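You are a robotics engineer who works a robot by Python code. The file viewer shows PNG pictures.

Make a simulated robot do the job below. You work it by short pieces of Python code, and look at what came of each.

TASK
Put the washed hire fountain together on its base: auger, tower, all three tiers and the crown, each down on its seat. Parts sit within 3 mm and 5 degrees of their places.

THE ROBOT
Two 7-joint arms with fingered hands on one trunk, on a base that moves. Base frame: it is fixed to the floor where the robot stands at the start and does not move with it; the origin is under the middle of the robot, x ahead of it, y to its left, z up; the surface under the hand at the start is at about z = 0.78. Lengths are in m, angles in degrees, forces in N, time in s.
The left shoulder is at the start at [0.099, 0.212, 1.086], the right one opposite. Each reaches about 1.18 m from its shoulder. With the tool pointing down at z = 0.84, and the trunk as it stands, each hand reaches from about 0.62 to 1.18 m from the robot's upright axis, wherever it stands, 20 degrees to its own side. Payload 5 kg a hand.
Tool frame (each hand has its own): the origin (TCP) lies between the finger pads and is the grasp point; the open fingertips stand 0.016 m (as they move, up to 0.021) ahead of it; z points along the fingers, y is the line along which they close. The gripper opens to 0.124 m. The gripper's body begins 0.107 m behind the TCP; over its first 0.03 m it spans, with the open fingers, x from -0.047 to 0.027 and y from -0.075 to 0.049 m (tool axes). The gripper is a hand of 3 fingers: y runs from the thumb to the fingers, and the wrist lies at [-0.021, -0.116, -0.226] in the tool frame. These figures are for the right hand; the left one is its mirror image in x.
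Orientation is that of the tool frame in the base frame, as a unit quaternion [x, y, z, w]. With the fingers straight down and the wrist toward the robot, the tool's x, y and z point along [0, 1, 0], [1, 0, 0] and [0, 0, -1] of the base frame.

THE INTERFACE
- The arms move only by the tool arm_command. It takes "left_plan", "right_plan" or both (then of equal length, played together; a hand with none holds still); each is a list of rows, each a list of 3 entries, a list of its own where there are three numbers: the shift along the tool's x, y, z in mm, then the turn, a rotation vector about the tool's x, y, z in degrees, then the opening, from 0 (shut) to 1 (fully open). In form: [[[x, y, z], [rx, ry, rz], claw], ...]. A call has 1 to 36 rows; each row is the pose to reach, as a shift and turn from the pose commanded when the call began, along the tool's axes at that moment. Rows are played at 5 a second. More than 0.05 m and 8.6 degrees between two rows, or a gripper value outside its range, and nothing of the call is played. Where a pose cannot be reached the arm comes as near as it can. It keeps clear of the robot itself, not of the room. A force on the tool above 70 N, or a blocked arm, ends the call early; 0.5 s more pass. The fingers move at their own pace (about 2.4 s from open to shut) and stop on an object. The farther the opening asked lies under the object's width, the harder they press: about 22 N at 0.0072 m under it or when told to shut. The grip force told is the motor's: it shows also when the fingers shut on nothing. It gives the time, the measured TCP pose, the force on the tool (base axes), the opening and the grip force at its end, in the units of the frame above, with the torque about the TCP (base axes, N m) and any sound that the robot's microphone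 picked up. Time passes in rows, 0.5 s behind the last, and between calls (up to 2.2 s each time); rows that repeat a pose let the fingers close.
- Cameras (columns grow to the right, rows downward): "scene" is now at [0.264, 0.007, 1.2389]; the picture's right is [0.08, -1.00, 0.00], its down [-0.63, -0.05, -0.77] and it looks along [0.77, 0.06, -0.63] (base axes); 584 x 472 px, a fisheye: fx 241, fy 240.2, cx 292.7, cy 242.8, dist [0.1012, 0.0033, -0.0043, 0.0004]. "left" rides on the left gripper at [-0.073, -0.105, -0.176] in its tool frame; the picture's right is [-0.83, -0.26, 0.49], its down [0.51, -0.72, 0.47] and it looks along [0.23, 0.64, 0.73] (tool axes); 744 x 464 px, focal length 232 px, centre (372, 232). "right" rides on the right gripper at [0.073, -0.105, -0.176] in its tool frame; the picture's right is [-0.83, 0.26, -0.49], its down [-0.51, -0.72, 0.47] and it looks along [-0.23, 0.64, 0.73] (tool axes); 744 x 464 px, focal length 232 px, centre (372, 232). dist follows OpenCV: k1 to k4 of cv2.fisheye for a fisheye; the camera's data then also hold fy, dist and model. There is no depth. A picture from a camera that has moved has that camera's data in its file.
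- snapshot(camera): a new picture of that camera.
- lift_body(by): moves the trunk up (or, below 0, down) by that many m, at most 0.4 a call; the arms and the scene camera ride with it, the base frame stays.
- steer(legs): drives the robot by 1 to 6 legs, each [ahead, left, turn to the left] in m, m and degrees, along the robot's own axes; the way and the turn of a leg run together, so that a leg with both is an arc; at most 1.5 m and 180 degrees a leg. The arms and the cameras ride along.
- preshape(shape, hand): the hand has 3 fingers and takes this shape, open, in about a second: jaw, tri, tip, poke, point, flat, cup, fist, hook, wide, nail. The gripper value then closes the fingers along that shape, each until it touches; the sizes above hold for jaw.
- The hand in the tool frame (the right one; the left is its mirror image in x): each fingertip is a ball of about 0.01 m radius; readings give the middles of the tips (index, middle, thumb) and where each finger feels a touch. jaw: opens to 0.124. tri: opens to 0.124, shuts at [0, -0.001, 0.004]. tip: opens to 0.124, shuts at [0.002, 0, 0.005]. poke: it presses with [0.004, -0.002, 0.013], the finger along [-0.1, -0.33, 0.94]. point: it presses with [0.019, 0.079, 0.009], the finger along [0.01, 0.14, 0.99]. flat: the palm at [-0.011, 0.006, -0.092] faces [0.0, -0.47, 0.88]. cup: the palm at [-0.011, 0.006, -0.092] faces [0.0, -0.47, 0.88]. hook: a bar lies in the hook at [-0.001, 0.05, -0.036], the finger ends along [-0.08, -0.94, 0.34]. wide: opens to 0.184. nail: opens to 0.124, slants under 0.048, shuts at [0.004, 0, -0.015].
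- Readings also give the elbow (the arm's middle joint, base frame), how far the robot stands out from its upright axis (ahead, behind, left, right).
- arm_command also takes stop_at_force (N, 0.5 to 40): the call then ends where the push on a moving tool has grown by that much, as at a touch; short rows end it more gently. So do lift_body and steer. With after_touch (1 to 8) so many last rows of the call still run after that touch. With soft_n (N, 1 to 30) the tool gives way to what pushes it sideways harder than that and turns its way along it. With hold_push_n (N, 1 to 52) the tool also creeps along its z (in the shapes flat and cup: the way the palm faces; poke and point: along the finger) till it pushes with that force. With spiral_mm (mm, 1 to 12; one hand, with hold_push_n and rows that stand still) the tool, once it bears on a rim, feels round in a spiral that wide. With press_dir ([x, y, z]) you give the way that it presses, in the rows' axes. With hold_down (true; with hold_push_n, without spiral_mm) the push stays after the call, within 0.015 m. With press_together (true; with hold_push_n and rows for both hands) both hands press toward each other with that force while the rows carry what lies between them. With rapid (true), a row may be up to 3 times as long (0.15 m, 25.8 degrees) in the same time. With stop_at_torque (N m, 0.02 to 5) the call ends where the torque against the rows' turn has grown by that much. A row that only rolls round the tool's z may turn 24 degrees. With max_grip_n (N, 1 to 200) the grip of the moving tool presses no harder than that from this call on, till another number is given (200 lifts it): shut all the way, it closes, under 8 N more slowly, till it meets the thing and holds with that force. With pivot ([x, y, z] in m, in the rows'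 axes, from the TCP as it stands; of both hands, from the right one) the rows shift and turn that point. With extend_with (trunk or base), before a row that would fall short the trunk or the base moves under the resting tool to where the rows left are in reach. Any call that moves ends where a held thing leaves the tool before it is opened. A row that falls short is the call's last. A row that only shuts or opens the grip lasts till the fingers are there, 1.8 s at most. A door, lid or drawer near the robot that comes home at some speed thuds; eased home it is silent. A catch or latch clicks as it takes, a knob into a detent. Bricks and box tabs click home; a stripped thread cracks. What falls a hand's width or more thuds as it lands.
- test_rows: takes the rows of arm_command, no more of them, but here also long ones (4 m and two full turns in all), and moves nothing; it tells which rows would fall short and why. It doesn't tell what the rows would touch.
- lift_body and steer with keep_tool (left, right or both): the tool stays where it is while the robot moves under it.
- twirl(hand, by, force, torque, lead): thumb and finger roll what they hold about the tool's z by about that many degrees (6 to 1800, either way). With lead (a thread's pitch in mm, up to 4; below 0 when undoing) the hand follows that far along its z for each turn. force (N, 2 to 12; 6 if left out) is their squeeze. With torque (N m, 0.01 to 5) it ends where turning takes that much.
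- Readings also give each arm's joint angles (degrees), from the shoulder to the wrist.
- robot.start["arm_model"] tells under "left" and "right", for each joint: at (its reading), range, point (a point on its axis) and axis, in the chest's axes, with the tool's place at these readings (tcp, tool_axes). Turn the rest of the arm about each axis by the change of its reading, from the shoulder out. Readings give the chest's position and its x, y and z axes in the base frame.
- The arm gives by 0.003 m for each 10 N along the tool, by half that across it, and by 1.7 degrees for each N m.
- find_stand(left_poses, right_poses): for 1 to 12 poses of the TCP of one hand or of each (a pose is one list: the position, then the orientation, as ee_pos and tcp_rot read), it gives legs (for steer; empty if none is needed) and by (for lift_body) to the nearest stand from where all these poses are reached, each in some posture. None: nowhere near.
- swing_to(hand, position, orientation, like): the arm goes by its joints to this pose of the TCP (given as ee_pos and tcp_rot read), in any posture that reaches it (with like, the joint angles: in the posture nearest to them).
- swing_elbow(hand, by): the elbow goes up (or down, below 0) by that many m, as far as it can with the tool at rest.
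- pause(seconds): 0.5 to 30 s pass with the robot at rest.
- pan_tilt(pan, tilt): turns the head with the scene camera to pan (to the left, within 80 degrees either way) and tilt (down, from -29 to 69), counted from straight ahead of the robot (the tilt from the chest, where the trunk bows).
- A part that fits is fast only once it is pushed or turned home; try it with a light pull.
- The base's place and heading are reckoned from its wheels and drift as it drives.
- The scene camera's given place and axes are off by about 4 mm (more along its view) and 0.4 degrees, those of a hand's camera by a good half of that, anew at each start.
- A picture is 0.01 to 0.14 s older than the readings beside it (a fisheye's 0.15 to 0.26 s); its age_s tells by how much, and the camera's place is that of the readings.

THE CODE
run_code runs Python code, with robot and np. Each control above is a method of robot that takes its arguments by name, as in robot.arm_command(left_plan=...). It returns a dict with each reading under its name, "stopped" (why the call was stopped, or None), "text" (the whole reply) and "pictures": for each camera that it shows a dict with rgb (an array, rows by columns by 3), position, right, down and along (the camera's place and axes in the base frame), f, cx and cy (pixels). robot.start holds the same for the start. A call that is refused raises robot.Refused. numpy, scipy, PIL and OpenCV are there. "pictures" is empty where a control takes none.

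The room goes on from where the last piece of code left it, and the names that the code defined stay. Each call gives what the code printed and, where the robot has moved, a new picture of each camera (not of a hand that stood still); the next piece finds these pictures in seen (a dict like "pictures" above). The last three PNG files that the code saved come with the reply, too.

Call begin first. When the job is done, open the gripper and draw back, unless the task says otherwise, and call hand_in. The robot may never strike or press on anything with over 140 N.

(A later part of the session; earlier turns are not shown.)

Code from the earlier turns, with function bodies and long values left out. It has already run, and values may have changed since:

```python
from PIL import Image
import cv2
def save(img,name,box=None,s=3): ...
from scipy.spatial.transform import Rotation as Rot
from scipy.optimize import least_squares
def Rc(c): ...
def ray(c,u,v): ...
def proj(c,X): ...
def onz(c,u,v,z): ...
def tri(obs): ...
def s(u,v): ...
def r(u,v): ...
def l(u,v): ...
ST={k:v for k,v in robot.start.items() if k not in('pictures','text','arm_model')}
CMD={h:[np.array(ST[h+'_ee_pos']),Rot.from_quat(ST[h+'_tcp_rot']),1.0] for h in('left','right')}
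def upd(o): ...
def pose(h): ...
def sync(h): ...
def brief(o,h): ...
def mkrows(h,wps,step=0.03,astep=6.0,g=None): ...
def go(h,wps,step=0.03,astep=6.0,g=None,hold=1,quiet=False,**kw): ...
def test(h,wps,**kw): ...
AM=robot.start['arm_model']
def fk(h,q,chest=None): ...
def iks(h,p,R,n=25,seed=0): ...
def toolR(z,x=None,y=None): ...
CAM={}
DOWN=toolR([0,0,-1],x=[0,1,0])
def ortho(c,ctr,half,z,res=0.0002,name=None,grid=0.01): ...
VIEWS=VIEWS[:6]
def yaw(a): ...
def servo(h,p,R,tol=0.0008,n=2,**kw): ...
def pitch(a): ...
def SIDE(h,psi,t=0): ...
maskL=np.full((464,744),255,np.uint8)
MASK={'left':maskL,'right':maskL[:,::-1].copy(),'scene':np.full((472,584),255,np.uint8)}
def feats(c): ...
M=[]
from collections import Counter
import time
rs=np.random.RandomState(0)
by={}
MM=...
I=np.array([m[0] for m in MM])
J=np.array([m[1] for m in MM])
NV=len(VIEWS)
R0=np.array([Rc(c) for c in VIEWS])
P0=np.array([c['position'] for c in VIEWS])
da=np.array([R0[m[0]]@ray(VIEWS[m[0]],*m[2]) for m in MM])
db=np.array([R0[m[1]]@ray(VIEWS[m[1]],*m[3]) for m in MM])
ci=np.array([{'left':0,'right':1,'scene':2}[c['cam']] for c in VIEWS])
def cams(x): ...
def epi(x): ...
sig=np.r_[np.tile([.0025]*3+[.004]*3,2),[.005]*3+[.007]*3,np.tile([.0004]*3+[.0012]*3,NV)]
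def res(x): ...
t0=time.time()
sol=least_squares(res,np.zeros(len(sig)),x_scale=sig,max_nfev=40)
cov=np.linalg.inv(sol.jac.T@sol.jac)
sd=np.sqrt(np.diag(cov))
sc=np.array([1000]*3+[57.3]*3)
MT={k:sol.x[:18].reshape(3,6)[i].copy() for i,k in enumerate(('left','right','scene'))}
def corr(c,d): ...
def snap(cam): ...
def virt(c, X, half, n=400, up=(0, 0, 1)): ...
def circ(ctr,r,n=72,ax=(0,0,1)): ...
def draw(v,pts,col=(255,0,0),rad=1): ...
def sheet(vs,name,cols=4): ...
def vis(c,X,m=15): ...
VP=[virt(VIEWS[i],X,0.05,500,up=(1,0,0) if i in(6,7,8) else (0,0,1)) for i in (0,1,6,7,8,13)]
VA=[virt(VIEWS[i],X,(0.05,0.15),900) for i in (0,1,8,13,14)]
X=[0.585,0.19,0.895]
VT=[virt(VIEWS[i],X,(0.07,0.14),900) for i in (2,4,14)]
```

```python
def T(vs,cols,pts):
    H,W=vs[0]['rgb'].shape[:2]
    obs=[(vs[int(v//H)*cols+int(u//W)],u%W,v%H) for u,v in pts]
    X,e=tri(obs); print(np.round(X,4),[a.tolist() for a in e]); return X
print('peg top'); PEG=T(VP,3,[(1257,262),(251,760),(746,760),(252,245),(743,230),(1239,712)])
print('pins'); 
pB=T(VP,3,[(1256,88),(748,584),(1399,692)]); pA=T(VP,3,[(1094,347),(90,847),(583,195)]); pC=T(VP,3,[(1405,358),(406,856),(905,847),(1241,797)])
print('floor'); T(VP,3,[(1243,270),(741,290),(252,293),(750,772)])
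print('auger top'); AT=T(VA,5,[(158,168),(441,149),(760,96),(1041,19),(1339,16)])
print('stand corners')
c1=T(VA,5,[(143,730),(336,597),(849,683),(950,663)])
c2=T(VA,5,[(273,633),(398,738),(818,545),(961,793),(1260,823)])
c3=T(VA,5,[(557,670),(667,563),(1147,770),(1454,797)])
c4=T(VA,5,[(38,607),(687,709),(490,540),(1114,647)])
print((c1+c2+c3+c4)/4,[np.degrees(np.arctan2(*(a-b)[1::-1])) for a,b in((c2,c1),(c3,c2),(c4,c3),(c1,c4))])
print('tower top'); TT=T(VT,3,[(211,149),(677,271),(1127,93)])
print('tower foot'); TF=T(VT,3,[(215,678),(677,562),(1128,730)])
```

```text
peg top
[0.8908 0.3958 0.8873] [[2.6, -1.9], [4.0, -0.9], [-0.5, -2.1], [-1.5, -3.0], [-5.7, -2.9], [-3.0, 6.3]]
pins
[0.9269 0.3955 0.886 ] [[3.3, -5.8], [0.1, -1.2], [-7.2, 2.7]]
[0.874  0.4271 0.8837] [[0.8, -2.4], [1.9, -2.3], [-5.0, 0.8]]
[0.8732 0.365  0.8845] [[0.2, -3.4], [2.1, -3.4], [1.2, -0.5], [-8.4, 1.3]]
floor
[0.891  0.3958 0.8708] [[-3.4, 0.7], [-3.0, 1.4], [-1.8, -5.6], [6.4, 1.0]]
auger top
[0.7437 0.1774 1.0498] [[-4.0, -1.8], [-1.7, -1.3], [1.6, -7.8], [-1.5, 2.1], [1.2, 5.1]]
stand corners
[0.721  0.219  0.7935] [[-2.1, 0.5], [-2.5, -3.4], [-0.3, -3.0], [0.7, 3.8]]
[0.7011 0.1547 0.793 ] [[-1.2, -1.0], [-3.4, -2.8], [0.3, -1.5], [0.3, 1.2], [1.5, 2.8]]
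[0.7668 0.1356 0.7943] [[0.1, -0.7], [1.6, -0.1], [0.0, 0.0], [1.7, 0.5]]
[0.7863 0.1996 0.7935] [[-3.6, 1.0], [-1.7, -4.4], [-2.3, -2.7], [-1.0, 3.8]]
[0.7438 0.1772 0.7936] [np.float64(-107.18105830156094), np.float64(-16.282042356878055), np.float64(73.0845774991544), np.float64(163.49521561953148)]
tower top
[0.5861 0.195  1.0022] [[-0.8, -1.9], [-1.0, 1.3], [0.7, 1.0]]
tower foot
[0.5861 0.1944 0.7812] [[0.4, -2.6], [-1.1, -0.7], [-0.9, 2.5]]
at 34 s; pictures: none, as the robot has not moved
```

```python
go('left',[([0.93,0.32,1.12],yaw(-55)*DOWN),([0.95,0.32,1.0],yaw(-65)*DOWN)],hold=3)
AUG=np.array([0.7437,0.1773,1.030])
RA=SIDE('right',70)
zA=RA.apply([0,0,1])
test('right',[([0.70,0.0,1.06],RA),(AUG-0.07*zA,RA),(AUG,RA),(AUG+[0,0,.13],RA),([0.891,0.396,1.16],SIDE('right',87)),([0.891,0.396,1.10],SIDE('right',87))])
go('right',[([0.70,0.0,1.06],RA,0.5),(AUG-0.08*zA,RA)],hold=3)
servo('right',AUG-0.08*zA,RA)
print(ST['right_fingertips'])
```

```text
left t 37.4 stop None p [0.9499, 0.3222, 0.9971] q [0.976, 0.216, -0.002, -0.002] F [-0.3, -0.5, -0.3] T [-0.02, -0.02, 0.01] w 0.1241 gf 0.1 elb [0.481, 0.4617, 1.1997] J [111.1, 35.6, -76.4, 44.6, 110.9, -74.0, -60.6]
right hand would fall short: row 5 (row 5: the arm would meet the other arm; short by 0.017 m and 1.0 degrees; another posture of the arm reaches the last pose; with extend_with the robot looks for a place from which the rows are in reach)
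right fingertips at the last pose, as now bent (base frame): [[0.961, 0.396, 1.111], [0.963, 0.397, 1.086], [0.819, 0.401, 1.102]]
right t 42.5 stop None p [0.7178, 0.1027, 1.0335] q [0.579, 0.404, 0.579, -0.409] F [0.6, 0.5, 0.9] T [0.0, -0.02, 0.03] w 0.0619 gf 0.1 elb [0.4546, -0.4898, 1.1407] J [104.8, 39.2, -106.1, 118.8, -33.4, -52.5, -159.6]
at [0.7149, 0.1024, 1.0293] [-0.2721  0.1062 -0.3279]
[[0.0076, 0.0396, 0.0054], [-0.0152, 0.0411, 0.0048], [0.0, -0.0421, 0.0024]]
at 44 s; pictures: scene, right, left
```

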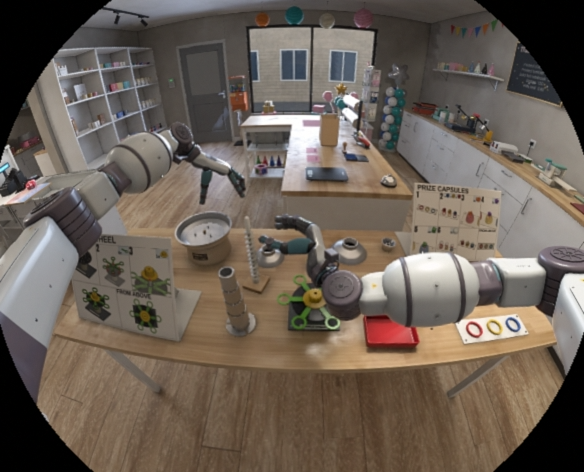

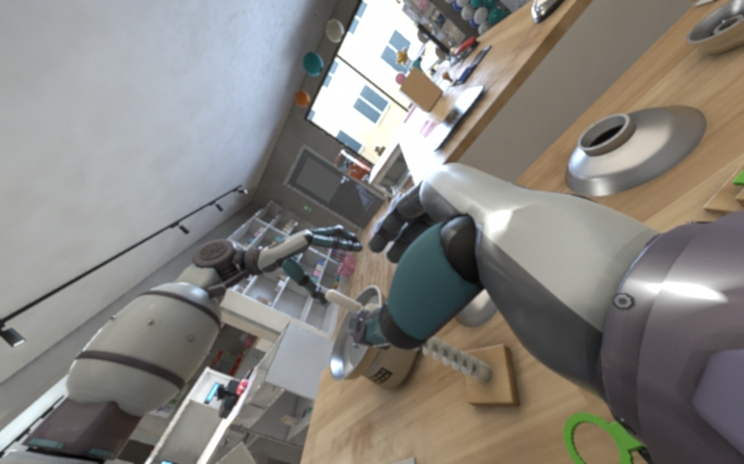

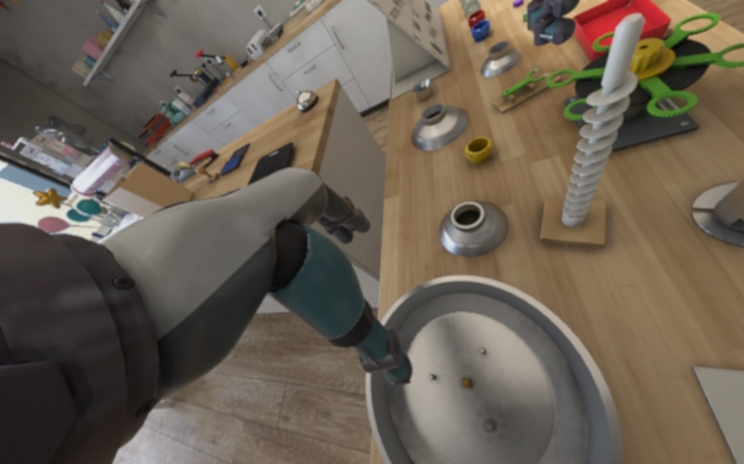

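```python
snap('left');snap('right')
go('left',[([0.95,0.31,1.06],yaw(-75)*DOWN)],hold=3)
sync('right')
go('right',[(AUG-0.03*zA,RA),(AUG,RA)],step=0.015,hold=3,stop_at_force=4)
servo('right',AUG,RA)
cl=snap('left');cr=snap('right');cs=snap('scene')
def tips(h):
    p,R=pose(h); return p+R.apply(ST[h+'_fingertips'])
vs=[virt(c,AUG,0.06,600) for c in(cl,cr,cs)]
for v in vs: draw(v,tips('right'),rad=3); draw(v,[AT,AUG],(0,255,0),2)
sheet(vs,'a.png',3)
```

```text
left t 45.5 stop None p [0.9493, 0.3108, 1.0592] q [0.991, 0.132, -0.003, 0.0] F [-0.7, 0.2, 0.1] T [0.02, 0.02, 0.03] w 0.1241 gf 0.0 elb [0.5011, 0.4246, 1.235] J [115.5, 30.8, -73.8, 36.4, 111.5, -85.0, -69.6]
right t 49.4 stop None p [0.7415, 0.1776, 1.0291] q [0.579, 0.405, 0.58, -0.405] F [0.0, -0.4, -0.2] T [0.01, 0.02, -0.01] w 0.0619 gf 0.1 elb [0.4987, -0.4072, 1.1505] J [107.6, 28.4, -108.4, 111.5, -29.7, -56.3, -158.3]
at [0.7455, 0.1761, 1.0299] [ 0.093  -0.1328  0.3028]
at 51 s; pictures: scene, right, left, a.png
```

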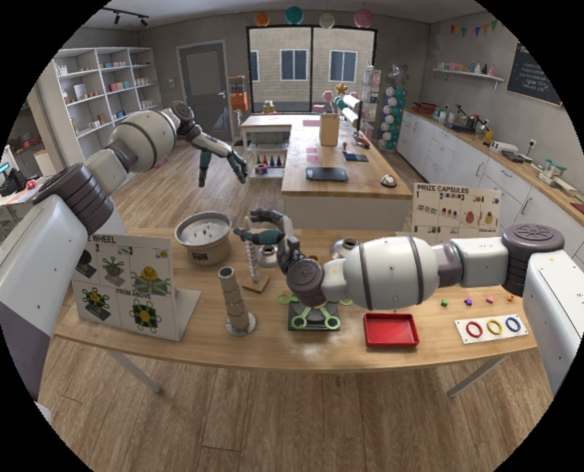

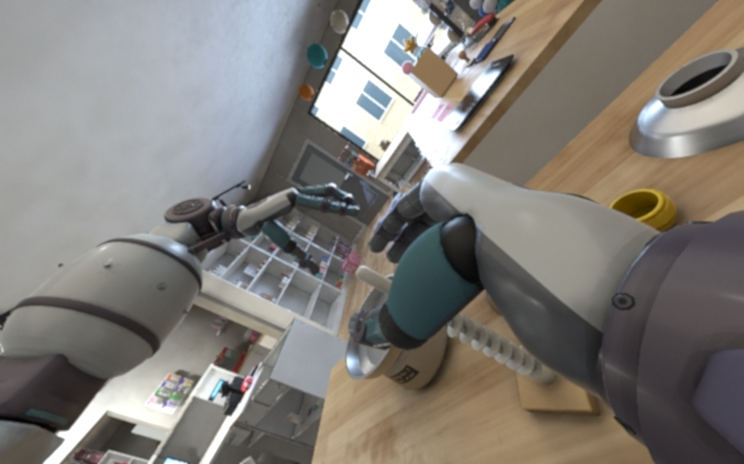

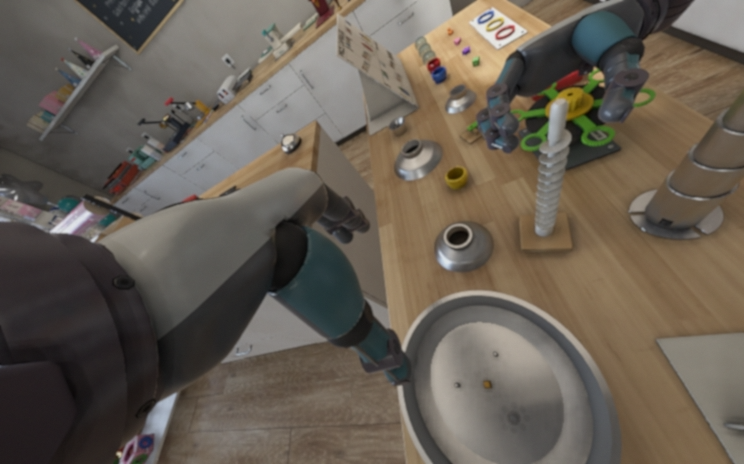

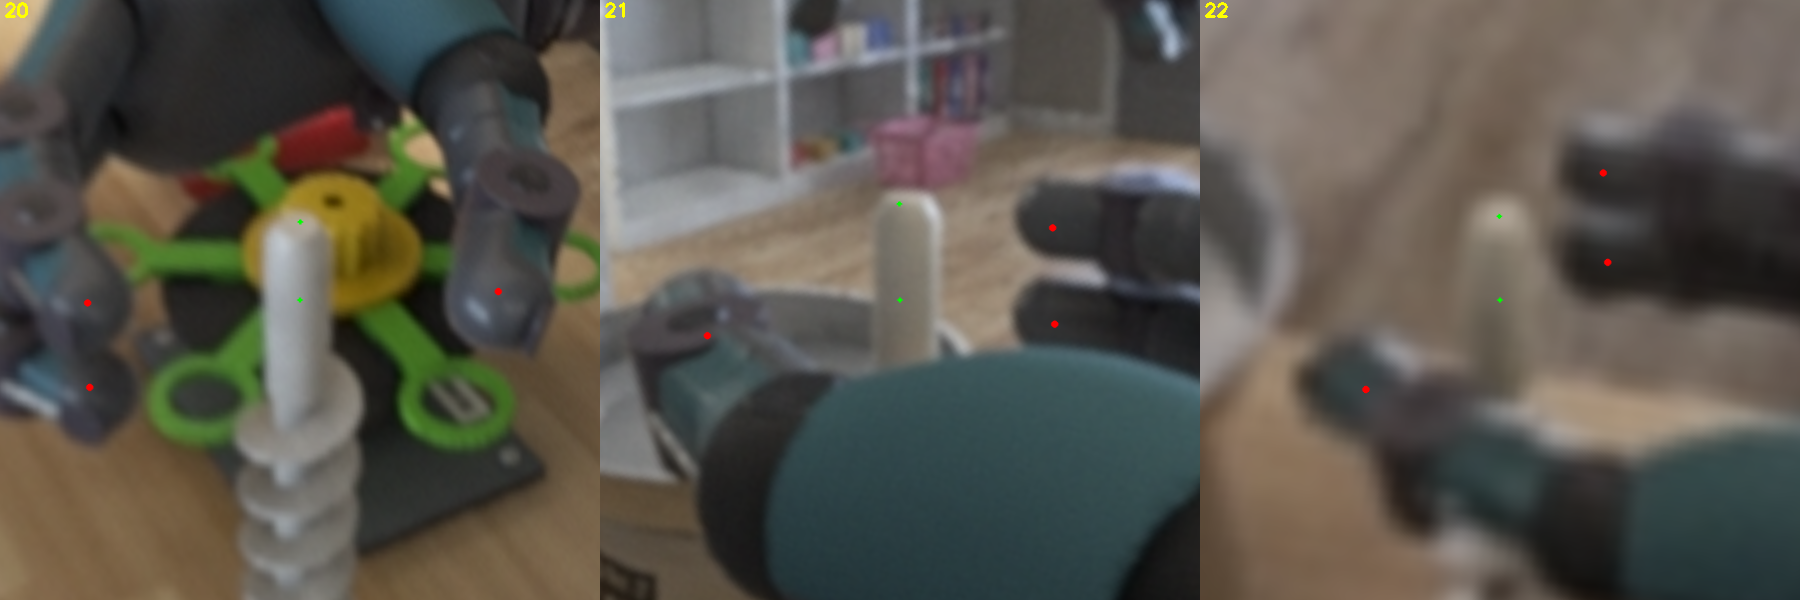

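```python
def rel(h,d=(0,0,0),rot=None,about=None,**kw):
    # shift/turn the commanded pose in base axes, whatever its offset to the measured one
    p,R=pose(h); CMD[h][0]=p;CMD[h][1]=R
    Q=Rot.from_rotvec(np.radians(rot)) if rot is not None else Rot.identity()
    c=p if about is None else np.array(about)
    return go(h,[(c+Q.apply(p-c)+np.array(d),Q*R)],**kw)
def grip(h,g,n=2,**kw):
    o=upd(robot.arm_command(**{h+'_plan':[[[0,0,0],[0,0,0],g]]*n},**kw)); CMD[h][2]=g; brief(o,h); print(ST[h+'_fingertips']); return o
rel('right',RA.apply([0,-0.0012,-0.0025]),hold=3,g=0.25)
print(RA.inv().apply(AUG-pose('right')[0]),ST['right_fingertips'])
o=grip('right',0.0,4,max_grip_n=7); print(o['text'])
```

```text
right t 52.5 stop None p [0.7435, 0.1748, 1.0299] q [0.577, 0.407, 0.579, -0.407] F [-0.1, 0.4, -0.1] T [0.01, -0.02, -0.01] w 0.0345 gf 0.5 elb [0.4977, -0.4128, 1.1585] J [107.7, 28.9, -108.4, 111.5, -30.1, -55.4, -158.0]
[ 0.0001 -0.0007  0.0024] [[0.0076, 0.025, 0.0038], [-0.0159, 0.026, 0.0047], [0.0005, -0.0267, 0.004]]
right t 54.4 stop None p [0.7435, 0.1747, 1.0299] q [0.577, 0.408, 0.58, -0.406] F [0.8, -0.3, -0.5] T [-0.02, -0.01, 0.01] w 0.0055 gf 6.8 elb [0.4977, -0.4128, 1.1585] J [107.8, 28.9, -108.4, 111.5, -30.1, -55.4, -158.0]
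[[0.0074, 0.0131, 0.0046], [-0.0154, 0.0124, 0.0063], [-0.0001, -0.0144, 0.0043]]
clock: 54.4
left_ee_pos: [0.9497, 0.3105, 1.0581]
left_tcp_rot: [0.991, 0.132, -0.003, -0.001]
left_force: [0.3, -1.0, 0.7]
left_mean force: [0.03, 0.17, 0.01]
left_ft_torque: [0.01, 0.01, 0.0]
left_grip_width: 0.1241
left_grasp_force: 0.0
left_shape: jaw
left_fingertips: [[-0.0084, 0.0709, 0.0037], [0.017, 0.0715, 0.0052], [0.0001, -0.0721, 0.0018]]
left_joint angles: [116.3, 31.0, -76.5, 36.4, 113.7, -84.3, -69.8]
left_elbow: [0.498, 0.4262, 1.2398]
right_ee_pos: [0.7435, 0.1747, 1.0299]
right_tcp_rot: [0.577, 0.408, 0.58, -0.406]
right_force: [0.8, -0.3, -0.5]
right_mean force: [-0.09, -0.05, 0.46]
right_ft_torque: [-0.02, -0.01, 0.01]
right_grip_width: 0.0055
right_grasp_force: 6.8
right_shape: jaw
right_fingertips: [[0.0074, 0.0131, 0.0046], [-0.0154, 0.0124, 0.0063], [-0.0001, -0.0144, 0.0043]]
right_touch: [[0.0077, 0.0053, 0.0025], [-0.0152, 0.0051, 0.0036], [-0.0003, -0.0074, 0.002]]
right_joint angles: [107.8, 28.9, -108.4, 111.5, -30.1, -55.4, -158.0]
right_elbow: [0.4977, -0.4128, 1.1585]
right joints allow a turn about the tool's z of: [80.0, -70.0]
trunk travel left (down, up): [-0.432, 0.132]
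robot x, y, heading: [-0.0011, -0.0015, 0.3]
stands out: [1.001, 0.26, 0.549, 0.496]
chest position: [0.0543, 0.0005, 1.2463]
chest axes: [[0.8883, 0.0, -0.4592], [0.0, 1.0, 0.0], [0.4592, 0.0, 0.8883]]
head pan, tilt: [4.7, 39.2]
at 54 s; pictures: scene, right
```

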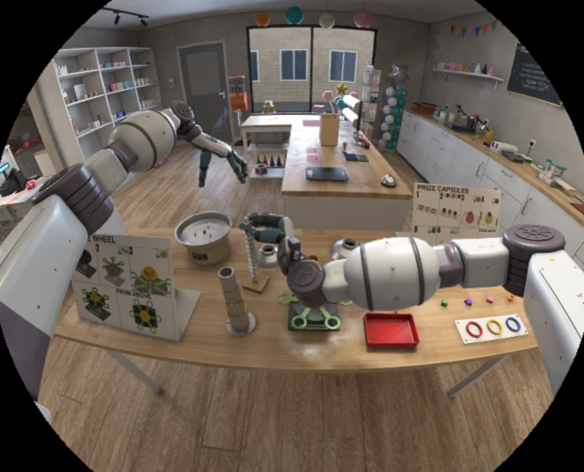

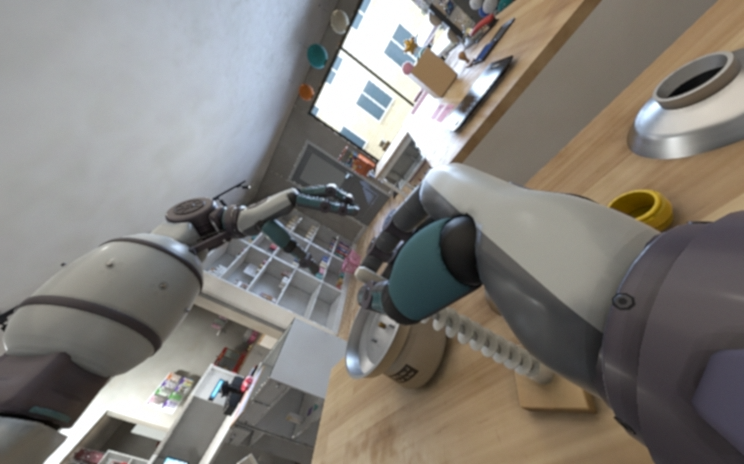

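```python
o=grip('right',0.0,4,max_grip_n=15); print(ST['right_touch'],ST['right_mean force'])
c0=snap('left')
o=rel('right',[0,0,0.008],step=0.004,hold=3); print(ST.get('right_touch'),ST['right_mean force'])
c1=snap('left')
o=rel('right',[0,0,0.04],step=0.006,hold=4); print(ST.get('right_touch'),ST['right_mean force'])
c2=snap('left'); c3=snap('right')
vs=[virt(c,[0.7437,0.1773,0.82],0.06,500) for c in(c0,c1,c2,c3)]
sheet(vs,'a.png',2)
```

```text
right t 55.3 stop None p [0.7436, 0.1748, 1.0299] q [0.577, 0.408, 0.58, -0.406] F [0.0, -0.7, -0.5] T [-0.04, -0.02, 0.0] w 0.0065 gf 15.5 elb [0.4977, -0.4128, 1.1585] J [107.7, 28.9, -108.4, 111.5, -30.2, -55.4, -158.0]
[[0.0095, 0.012, 0.0045], [-0.0163, 0.0124, 0.0048], [-0.0001, -0.0144, 0.0043]]
[[0.0087, 0.0046, 0.0025], [-0.0164, 0.0048, 0.0034], [0.0001, -0.007, 0.0018]] [0.53, -0.14, 0.13]
right t 56.4 stop None p [0.7432, 0.1744, 1.0369] q [0.577, 0.408, 0.58, -0.406] F [-0.6, 0.6, -0.7] T [-0.03, -0.03, 0.0] w 0.0065 gf 15.1 elb [0.4977, -0.4145, 1.1589] J [108.4, 29.1, -108.2, 112.0, -29.3, -55.3, -158.4]
[[0.0086, 0.0048, 0.0015], [-0.0162, 0.0049, 0.0031], [0.0, -0.007, 0.0021]] [-0.12, -0.29, -0.38]
right t 58.7 stop None p [0.7428, 0.1756, 1.0783] q [0.577, 0.408, 0.58, -0.406] F [0.9, -0.3, -0.6] T [0.01, -0.03, -0.02] w 0.0068 gf 15.5 elb [0.5087, -0.4147, 1.2073] J [114.9, 28.8, -110.7, 114.3, -24.7, -56.6, -157.0]
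[[0.0086, 0.0052, 0.0019], [-0.0152, 0.0039, 0.0032], [0.0002, -0.0072, 0.0022]] [0.15, -0.3, -0.75]
at 59 s; pictures: scene, right, a.png
```

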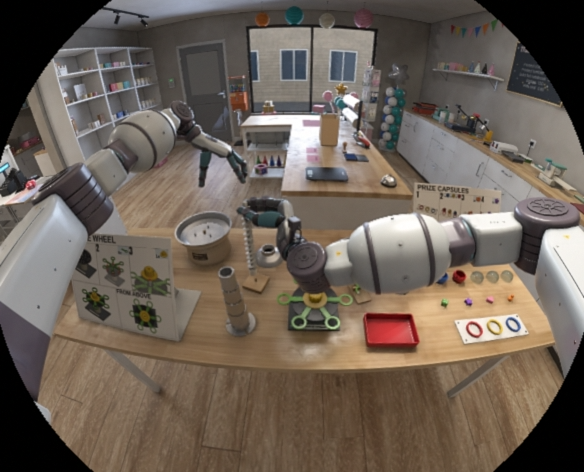

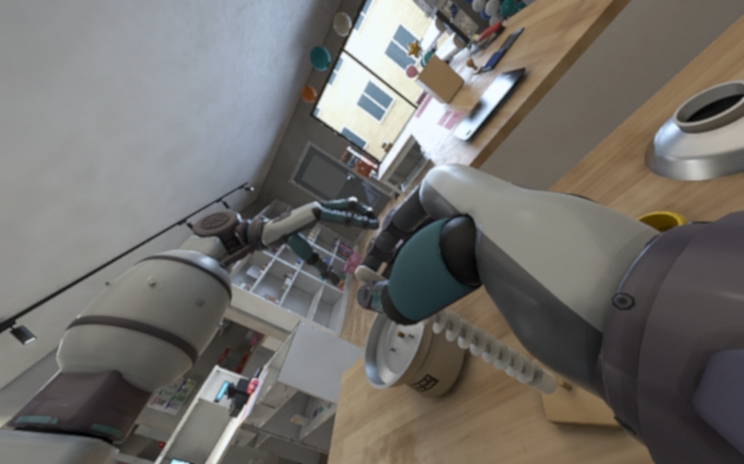

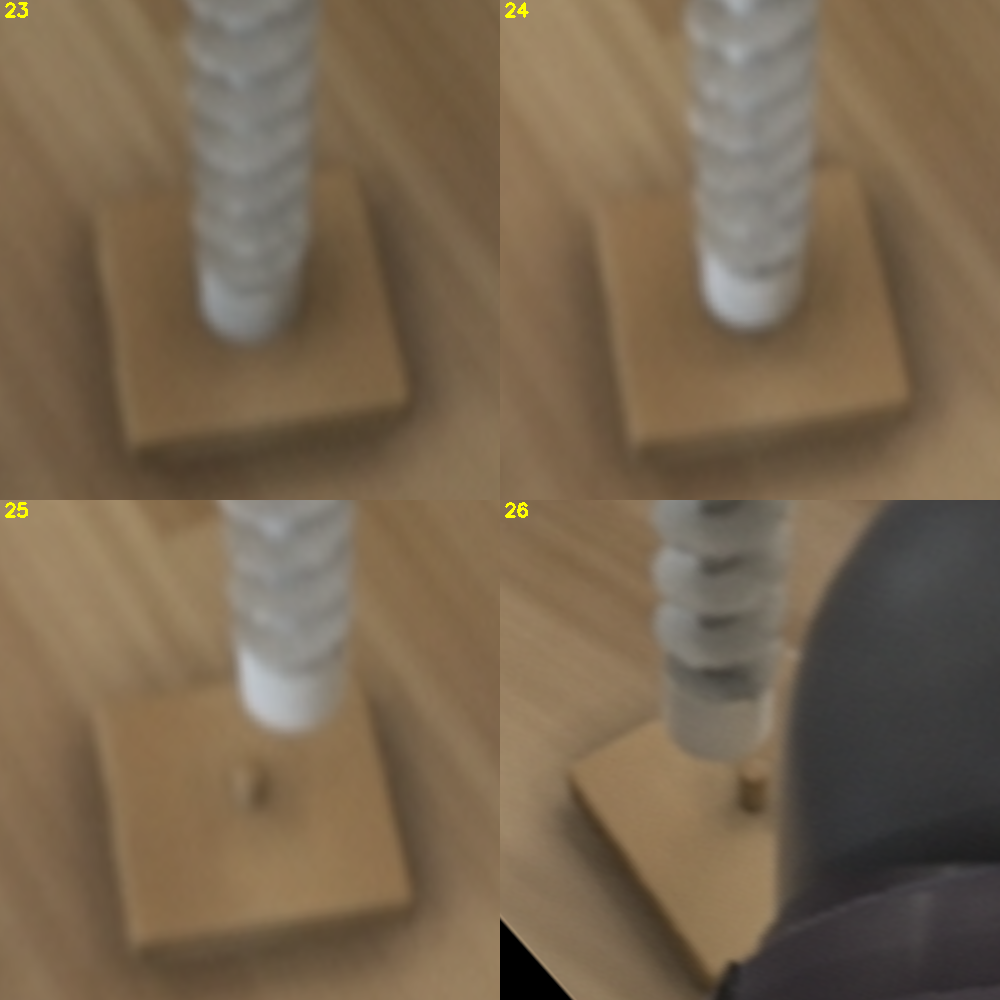

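```python
def camtool(h,campos,R): return np.array(campos)-R.apply(CAM[h][0])
def nearik(h,p,R,q0=None):
    rg=np.array(AM[h]['range']); q0=np.array(ST[h+'_joint angles']) if q0 is None else q0
    def f(q):
        a,b,_=fk(h,q); return np.r_[(a-p)*10,(b.inv()*R).as_rotvec(),(q-q0)*1e-4]
    s_=least_squares(f,np.clip(q0,rg[:,0]+1,rg[:,1]-1),bounds=(rg[:,0],rg[:,1]),x_scale=50,max_nfev=100)
    return s_.x,np.linalg.norm(s_.fun[:6])
for up in ([-0.7,0.7,0.35],[-0.5,0.85,0.3],[-0.85,0.5,0.3]):
  for az in (-20,-45):
    up=np.array(up)/np.linalg.norm(up); fwd=np.array([0,0.45,0.89]); 
    Rl=Rot.align_vectors([[0,0,1],[np.cos(np.radians(az)),np.sin(np.radians(az)),0]],[up,fwd],weights=[1000,1])[0]
    p=camtool('left',[0.70,0.30,1.28],Rl); q,e=nearik('left',p,Rl)
    d=np.array([np.cos(np.radians(az))*.25,np.sin(np.radians(az))*.25,1]); dc=(Rl*CAM['left'][1]).inv().apply(d)
    print(up,az,p,q.round(0),round(e,4),fk('left',q)[2][[3,5]].round(2).tolist(),'px',(372+232*dc[0]/dc[2]).round(),(232+232*dc[1]/dc[2]).round())
test('right',[([0.73,0.25,1.3],RA),([0.73,0.28,1.64],RA)])
test('right',[([0.73,0.25,1.3],SIDE('right',50)),([0.73,0.28,1.64],SIDE('right',50))])
```

```text
[-0.6667  0.6667  0.3333] -20 [0.9006 0.2823 1.3598] [ 67.  24.  -6.  96. 138.   1. -45.] 0.0001 [[0.38, 0.4, 0.92], [0.72, 0.36, 1.19]] px 548.0 66.0
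[-0.6667  0.6667  0.3333] -45 [0.8743 0.1992 1.3598] [ 70.  27. -13.  93. 150. -14. -38.] 0.0001 [[0.39, 0.43, 0.95], [0.75, 0.34, 1.19]] px 548.0 66.0
[-0.4851  0.8246  0.291 ] -20 [0.8911 0.3    1.382 ] [ 67.  21.  -0.  96. 129.  -5. -55.] 0.0001 [[0.39, 0.38, 0.92], [0.72, 0.38, 1.21]] px 477.0 79.0
[-0.4851  0.8246  0.291 ] -45 [0.8732 0.2192 1.382 ] [ 71.  23.  -7.  91. 143. -20. -50.] 0.0001 [[0.4, 0.4, 0.94], [0.75, 0.36, 1.21]] px 477.0 79.0
[-0.8246  0.4851  0.291 ] -20 [0.9095 0.2644 1.3219] [ 67.  33. -17.  99. 149.  13. -35.] 0.0001 [[0.36, 0.47, 0.95], [0.71, 0.34, 1.18]] px 663.0 15.0
[-0.8246  0.4851  0.291 ] -45 [0.8748 0.1792 1.3219] [ 71.  37. -25.  96. 158.  -6. -27.] 0.0001 [[0.37, 0.49, 0.98], [0.73, 0.33, 1.18]] px 663.0 15.0
right hand would fall short: row 2 (row 2: joint 1, 7 at its end (1 is at the shoulder); short by 0.014 m and 1.0 degrees; another posture of the arm reaches the last pose; with extend_with the robot looks for a place from which the rows are in reach)
right fingertips at the last pose, as now bent (base frame): [[0.744, 0.279, 1.65], [0.743, 0.28, 1.626], [0.719, 0.288, 1.642]]
right hand would fall short: row 2 (row 2: joint 1, 7 at its end (1 is at the shoulder); short by 0.026 m and 1.0 degrees; another posture of the arm reaches the last pose; with extend_with the robot looks for a place from which the rows are in reach)
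right fingertips at the last pose, as now bent (base frame): [[0.743, 0.274, 1.65], [0.743, 0.276, 1.626], [0.722, 0.292, 1.642]]
at 59 s; pictures: scene
```

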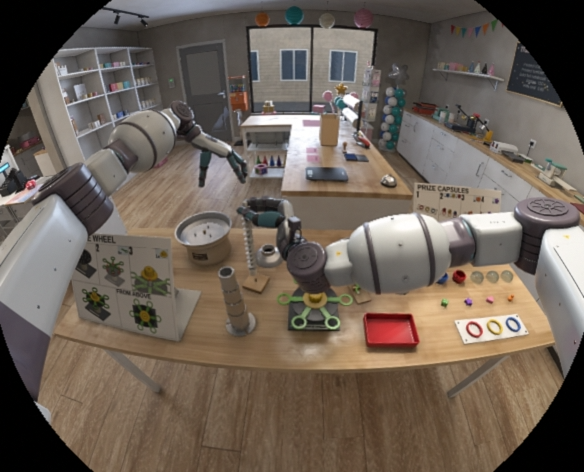

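```python
sync('right');go('right',[([0.743,0.176,1.2],RA),([0.76,0.08,1.33],SIDE('right',60))],hold=2,step=0.025)
sync('left');go('left',[([0.92,0.42,1.25],yaw(-30)*DOWN)],hold=2)
o=upd(robot.lift_body(by=0.11)); sync('left');sync('right'); brief(o,'left');brief(o,'right')
up=np.array([-0.6,0.75,0.25]);up/=np.linalg.norm(up);az=-15
RL=Rot.align_vectors([[0,0,1],[np.cos(np.radians(az)),np.sin(np.radians(az)),0]],[up,[0,0.45,0.89]],weights=[1000,1])[0]
pL=camtool('left',[0.72,0.33,1.38],RL); print(pL)
test('left',[(pL,RL)])
test('right',[([0.76,0.1,1.71],SIDE('right',60)),([0.76,0.27,1.71],SIDE('right',60))])
```

```text
!! off by 0.0041 0.19

right t 61.8 stop None p [0.7638, 0.0788, 1.329] q [0.612, 0.353, 0.612, -0.355] F [0.3, -0.3, -0.2] T [0.02, 0.04, -0.04] w 0.0067 gf 15.2 elb [0.4358, -0.4703, 1.4171] J [145.8, 36.7, -112.8, 122.6, 6.5, -57.3, -161.1]
left t 64.3 stop None p [0.9206, 0.4202, 1.25] q [0.867, 0.498, 0.0, 0.001] F [-0.8, 0.3, -0.4] T [0.01, 0.0, 0.0] w 0.1241 gf 0.1 elb [0.4161, 0.5332, 1.3231] J [130.5, 46.4, -80.7, 56.2, 99.5, -75.7, -19.6]
left t 66.6 stop None p [0.9233, 0.4193, 1.3546] q [0.868, 0.497, -0.001, 0.001] F [0.0, 0.0, 0.9] T [-0.02, 0.05, -0.01] w 0.1241 gf 0.0 elb [0.4398, 0.4522, 1.3803] J [101.7, 32.7, -39.9, 42.0, 67.6, -88.1, -28.1]
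right t 66.6 stop None p [0.7643, 0.0789, 1.4371] q [0.614, 0.351, 0.611, -0.356] F [0.6, 0.1, 0.0] T [-0.04, 0.02, 0.02] w 0.0069 gf 15.1 elb [0.4027, -0.4662, 1.5111] J [126.6, 36.0, -111.2, 116.0, 4.5, -52.9, -162.4]
[0.9214 0.3378 1.4593]
every row is in reach
left fingertips at the last pose, as now bent (base frame): [[0.929, 0.374, 1.524], [0.945, 0.388, 1.51], [0.906, 0.291, 1.41]]
every row is in reach
right fingertips at the last pose, as now bent (base frame): [[0.768, 0.269, 1.72], [0.767, 0.269, 1.697], [0.744, 0.28, 1.712]]
at 67 s; pictures: scene, right, left
```

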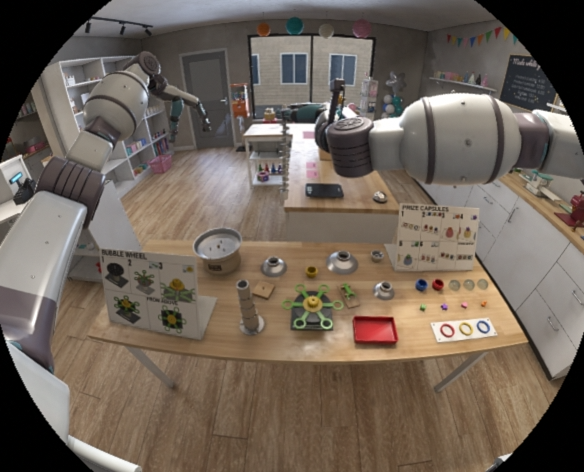

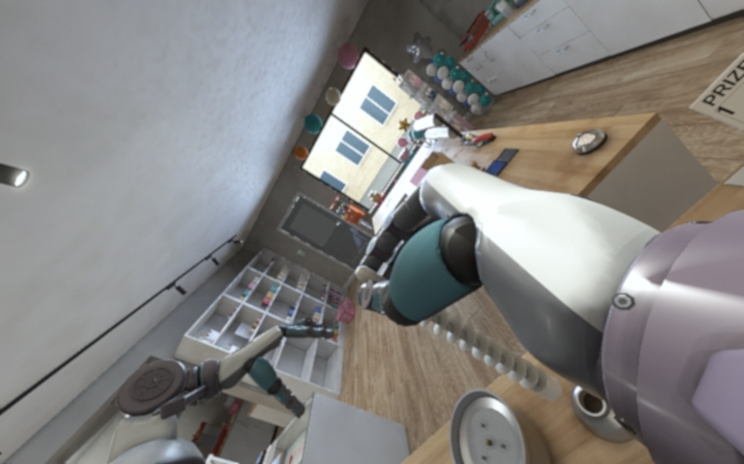

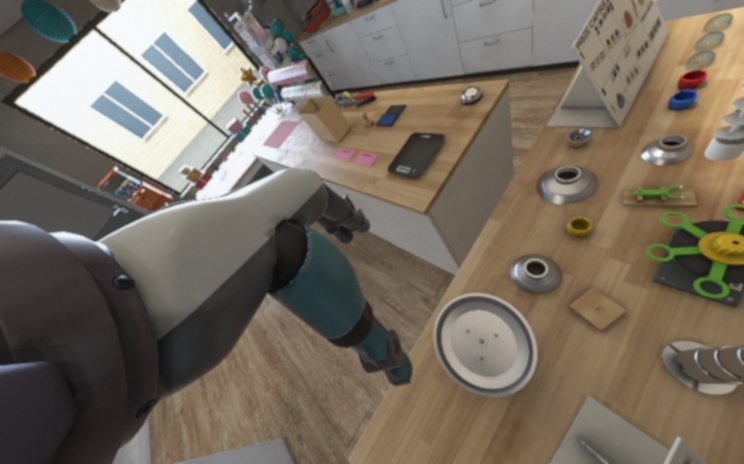

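```python
go('left',[(pL,RL)],hold=2)
print(fk('left',ST['left_joint angles'])[2])
go('right',[([0.76,0.1,1.71],SIDE('right',60)),([0.76,0.21,1.71],SIDE('right',60))],step=0.025,hold=3)
cl=snap('left')
```

```text
!! off by 0.0073 0.32

left t 71.3 stop None p [0.9173, 0.3372, 1.4653] q [0.419, 0.444, 0.114, 0.783] F [-0.6, 0.9, 1.1] T [0.01, 0.0, 0.02] w 0.1241 gf 0.1 elb [0.382, 0.3042, 1.0496] J [57.1, 10.1, 11.4, 84.0, 100.2, -16.2, -34.7]
[[0.0235 0.1282 1.3584]
 [0.0235 0.212  1.3584]
 [0.1234 0.2372 1.2585]
 [0.3805 0.3029 1.0511]
 [0.5071 0.3383 1.1141]
 [0.7286 0.402  1.3065]
 [0.7698 0.3981 1.3427]]
!! off by 0.0056 0.52

right t 75.7 stop None p [0.7548, 0.2114, 1.7115] q [0.611, 0.357, 0.613, -0.351] F [-0.5, -0.6, -0.9] T [0.02, 0.0, 0.02] w 0.0068 gf 14.6 elb [0.3101, -0.2998, 1.7295] J [156.6, 14.6, -118.8, 94.3, 40.1, -39.0, -165.5]
at 76 s; pictures: scene, right, left
```

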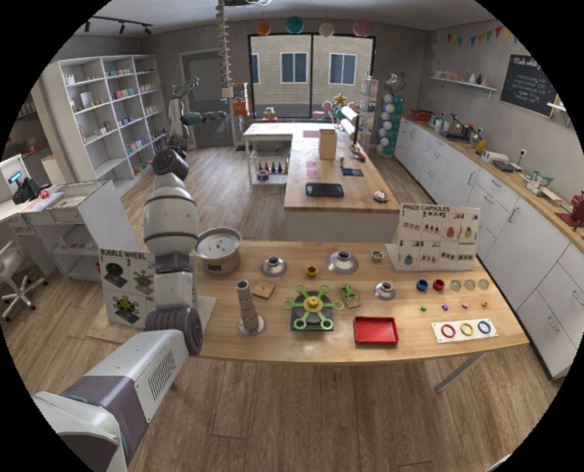

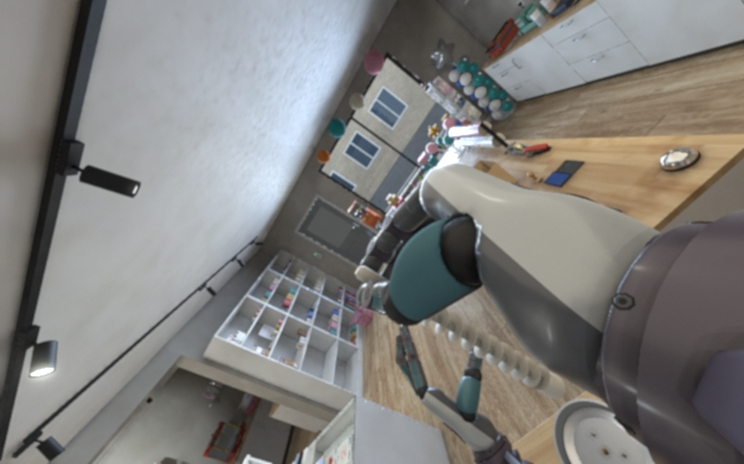

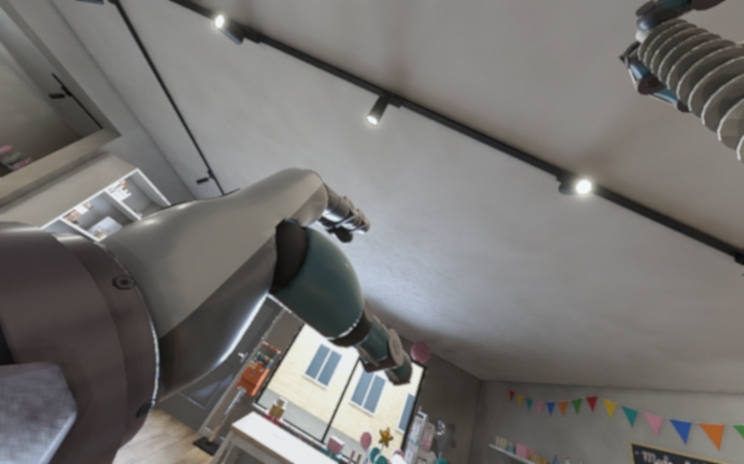

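```python
go('right',[([0.765,0.30,1.71],SIDE('right',60))],step=0.02,hold=3)
cl=snap('left'); cr=snap('right'); cs=snap('scene')
p,R=pose('right'); B=p+R.apply([-0.236,-0.008,0.005])
v=virt(cl,B,0.025,900,up=(1,0,0)); sheet([v],'a.png',1)
print(cl['position'],B)
```

```text
right t 77.9 stop None p [0.767, 0.2997, 1.7091] q [0.614, 0.351, 0.612, -0.353] F [0.1, -0.7, -0.4] T [-0.02, -0.04, -0.01] w 0.0069 gf 15.3 elb [0.327, -0.217, 1.7315] J [154.7, 4.4, -117.6, 85.0, 44.5, -40.2, -166.1]
[0.7138 0.3282 1.3838] [0.7617 0.3083 1.4731]
at 78 s; pictures: scene, right, a.png
```

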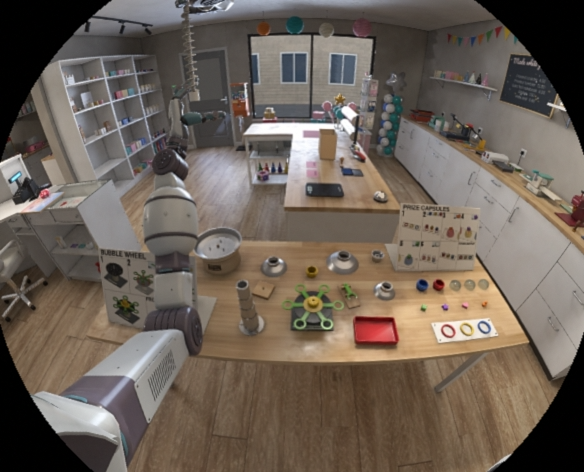

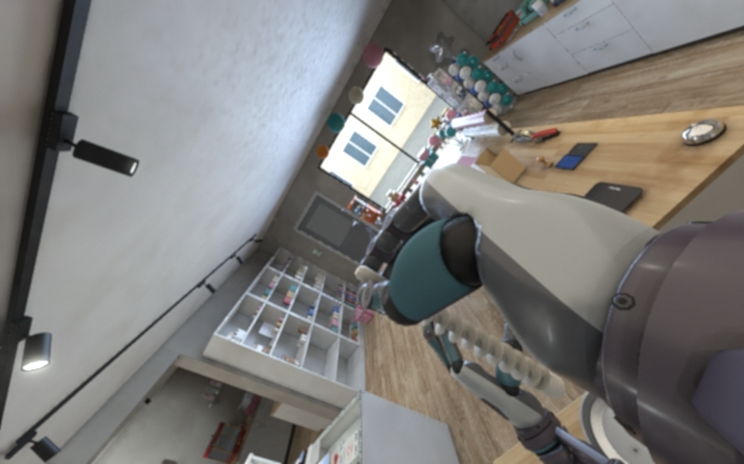

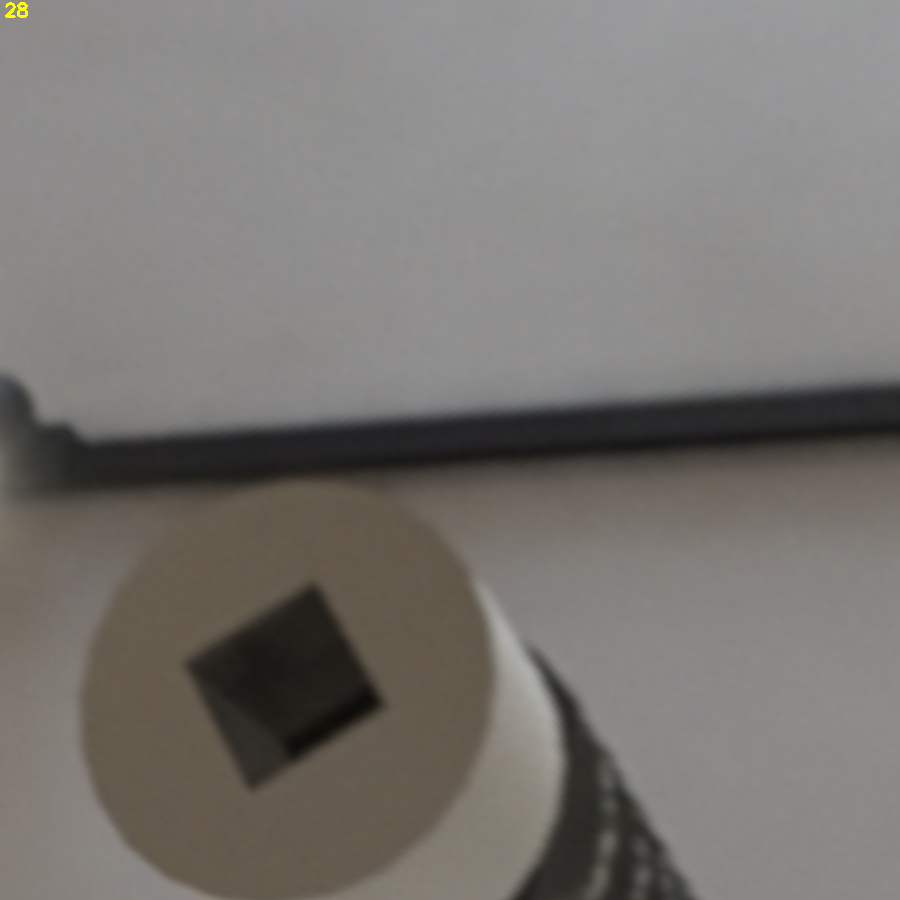

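```python
cor=[(316,581),(386,707),(252,793),(183,663)]
Q=np.array([onz(v,u,w,B[2]) for u,w in cor]); print(Q,Q.mean(0))
for i in range(4):
    d=Q[(i+1)%4]-Q[i]; print(np.linalg.norm(d),np.degrees(np.arctan2(d[1],d[0]))%90)
print('tool yaw',np.degrees(np.arctan2(*R.apply([0,0,1])[1::-1])))
A1=(cl,v,Q.mean(0),p,R)
go('right',[([0.80,0.345,1.71],SIDE('right',60))],step=0.02,hold=3)
cl2=snap('left'); cr2=snap('right')
p2,R2=pose('right'); B2=p2+R2.apply(R.inv().apply(Q.mean(0)-p))
v2=virt(cl2,B2,0.025,900,up=(1,0,0)); sheet([v2],'a.png',1)
save(cl2['rgb'],'b.png',None,1.5)
```

```text
[[0.7545 0.3008 1.4731]
 [0.7469 0.3049 1.4731]
 [0.7428 0.2978 1.4731]
 [0.7503 0.2935 1.4731]] [0.7486 0.2993 1.4731]
0.008570292132347616 61.725399477467704
0.008227804642691393 59.754781088907265
0.008690191619576636 60.29642484792426
0.008441279399233417 60.60040538961274
tool yaw 59.73116555305402
right t 79.4 stop None p [0.7999, 0.3435, 1.7097] q [0.614, 0.351, 0.612, -0.353] F [-0.3, 0.8, -1.3] T [0.04, 0.01, -0.01] w 0.0072 gf 15.1 elb [0.349, -0.1627, 1.7098] J [151.6, -1.9, -118.2, 74.5, 47.4, -37.4, -169.4]
at 79 s; pictures: scene, right, a.png, b.png
```

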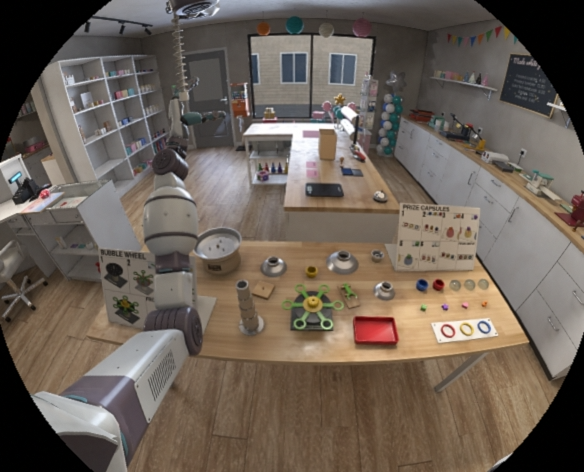

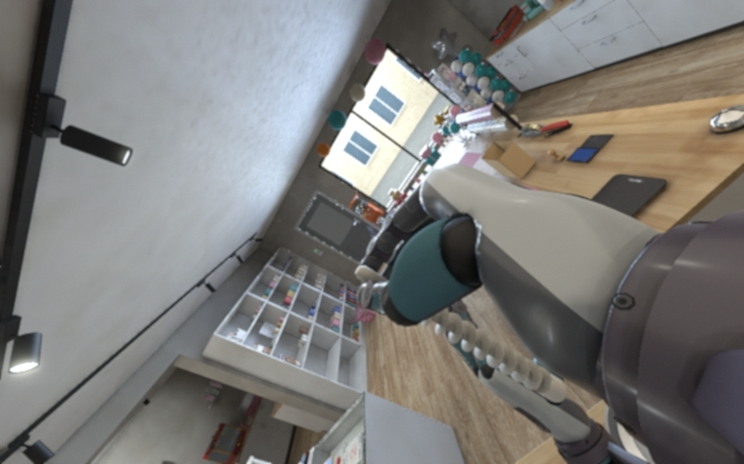

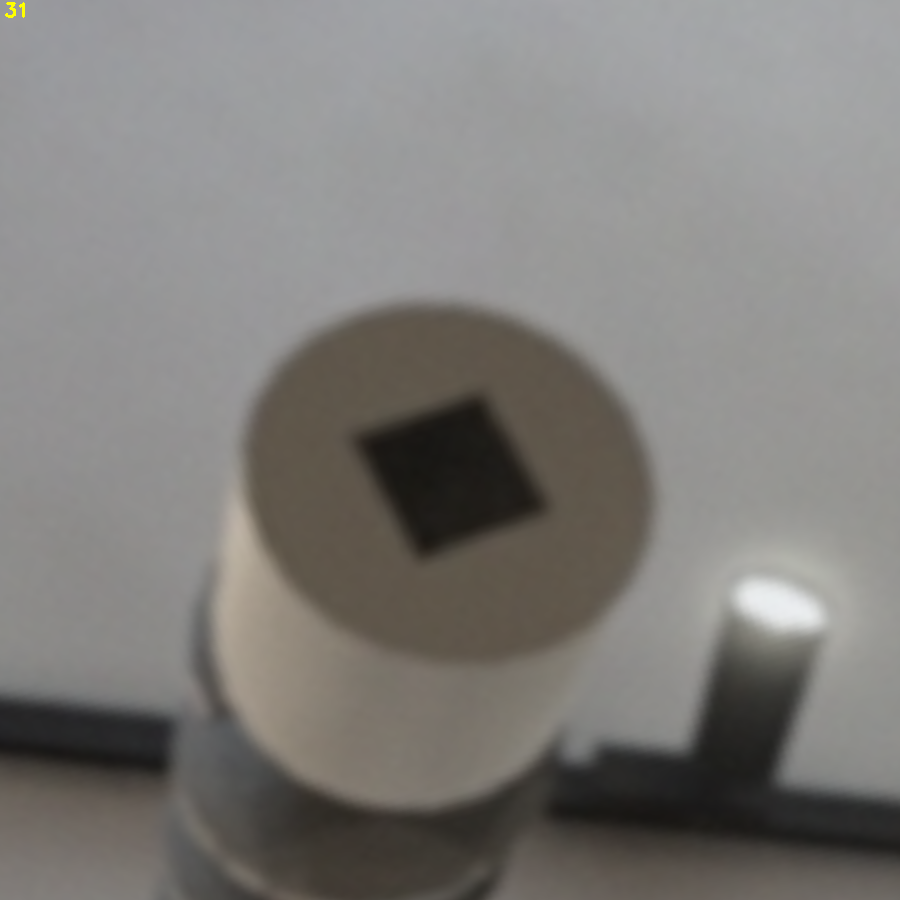

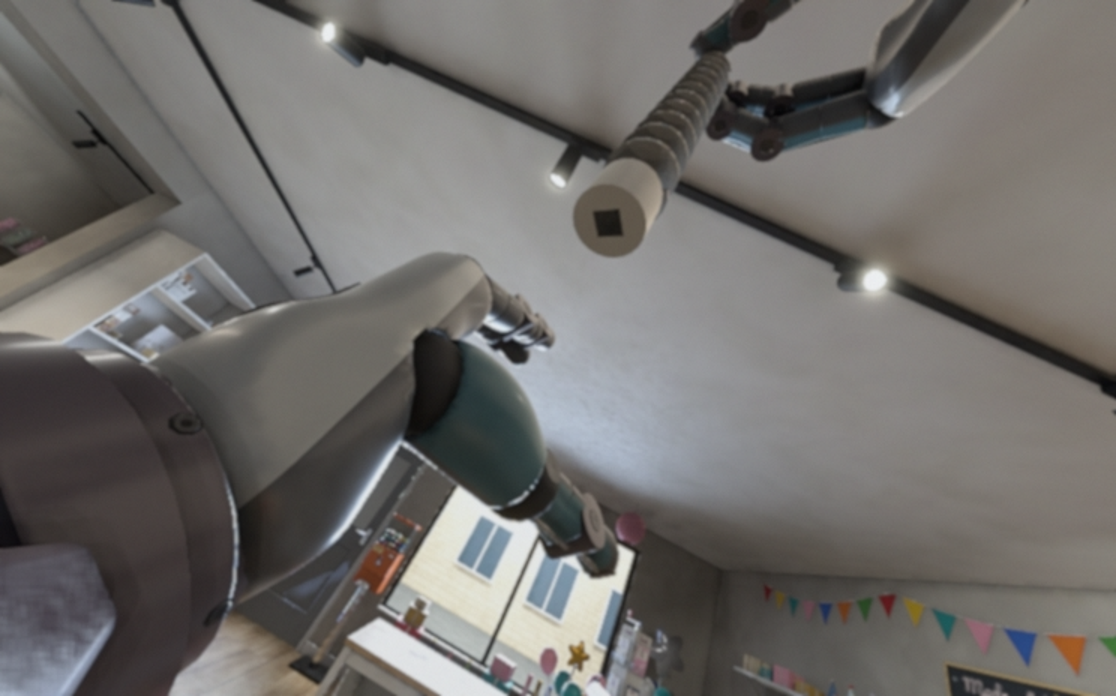

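```python
def intool(c,pR):
    p,R=pR; d=dict(c); d['position']=R.inv().apply(c['position']-p)
    for k in('right','down','along'): d[k]=R.inv().apply(c[k])
    return d
ta,tb=intool(v,(p,R)),intool(v2,(p2,R2))
cor2=[(484,391),(550,510),(421,560),(352,437)]
Qt=np.array([tri([(ta,*a),(tb,*b)])[0] for a,b in zip(cor,cor2)]); print(Qt,Qt.mean(0))
print([tri([(ta,*a),(tb,*b)])[1] for a,b in zip(cor,cor2)])
Bt=Qt.mean(0)
rv=[c for c in VIEWS if c['cam']=='right' and c['id']>=26]
vs=[]
for c in rv:
    t=intool(c,c['R']); vv=virt(t,[-0.11,-0.005,0],(0.05,0.13),900,up=(1,0,0)); draw(vv,[Bt,[0,0,0.003],[-0.236,0,0.003]],rad=2); vs.append(vv)
sheet(vs,'a.png',len(vs))
print(ST['right_touch'],ST['right_fingertips'])
```

```text
[[-0.2355 -0.0109 -0.0051]
 [-0.2346 -0.0191 -0.0054]
 [-0.2345 -0.019  -0.0137]
 [-0.2352 -0.0106 -0.0136]] [-0.235  -0.0149 -0.0094]
[[array([6.8, 9.1]), array([-4.5, -9.8])], [array([7.2, 9.7]), array([ -5.1, -10.2])], [array([6.8, 9.3]), array([-5. , -9.9])], [array([6.7, 9.1]), array([ -4.6, -10. ])]]
[[0.0092, 0.0063, 0.002], [-0.0151, 0.0037, 0.0018], [0.0, -0.0068, 0.0016]] [[0.0085, 0.0116, 0.0046], [-0.0144, 0.0107, 0.0037], [0.0018, -0.0153, 0.0036]]
at 79 s; pictures: a.png
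```

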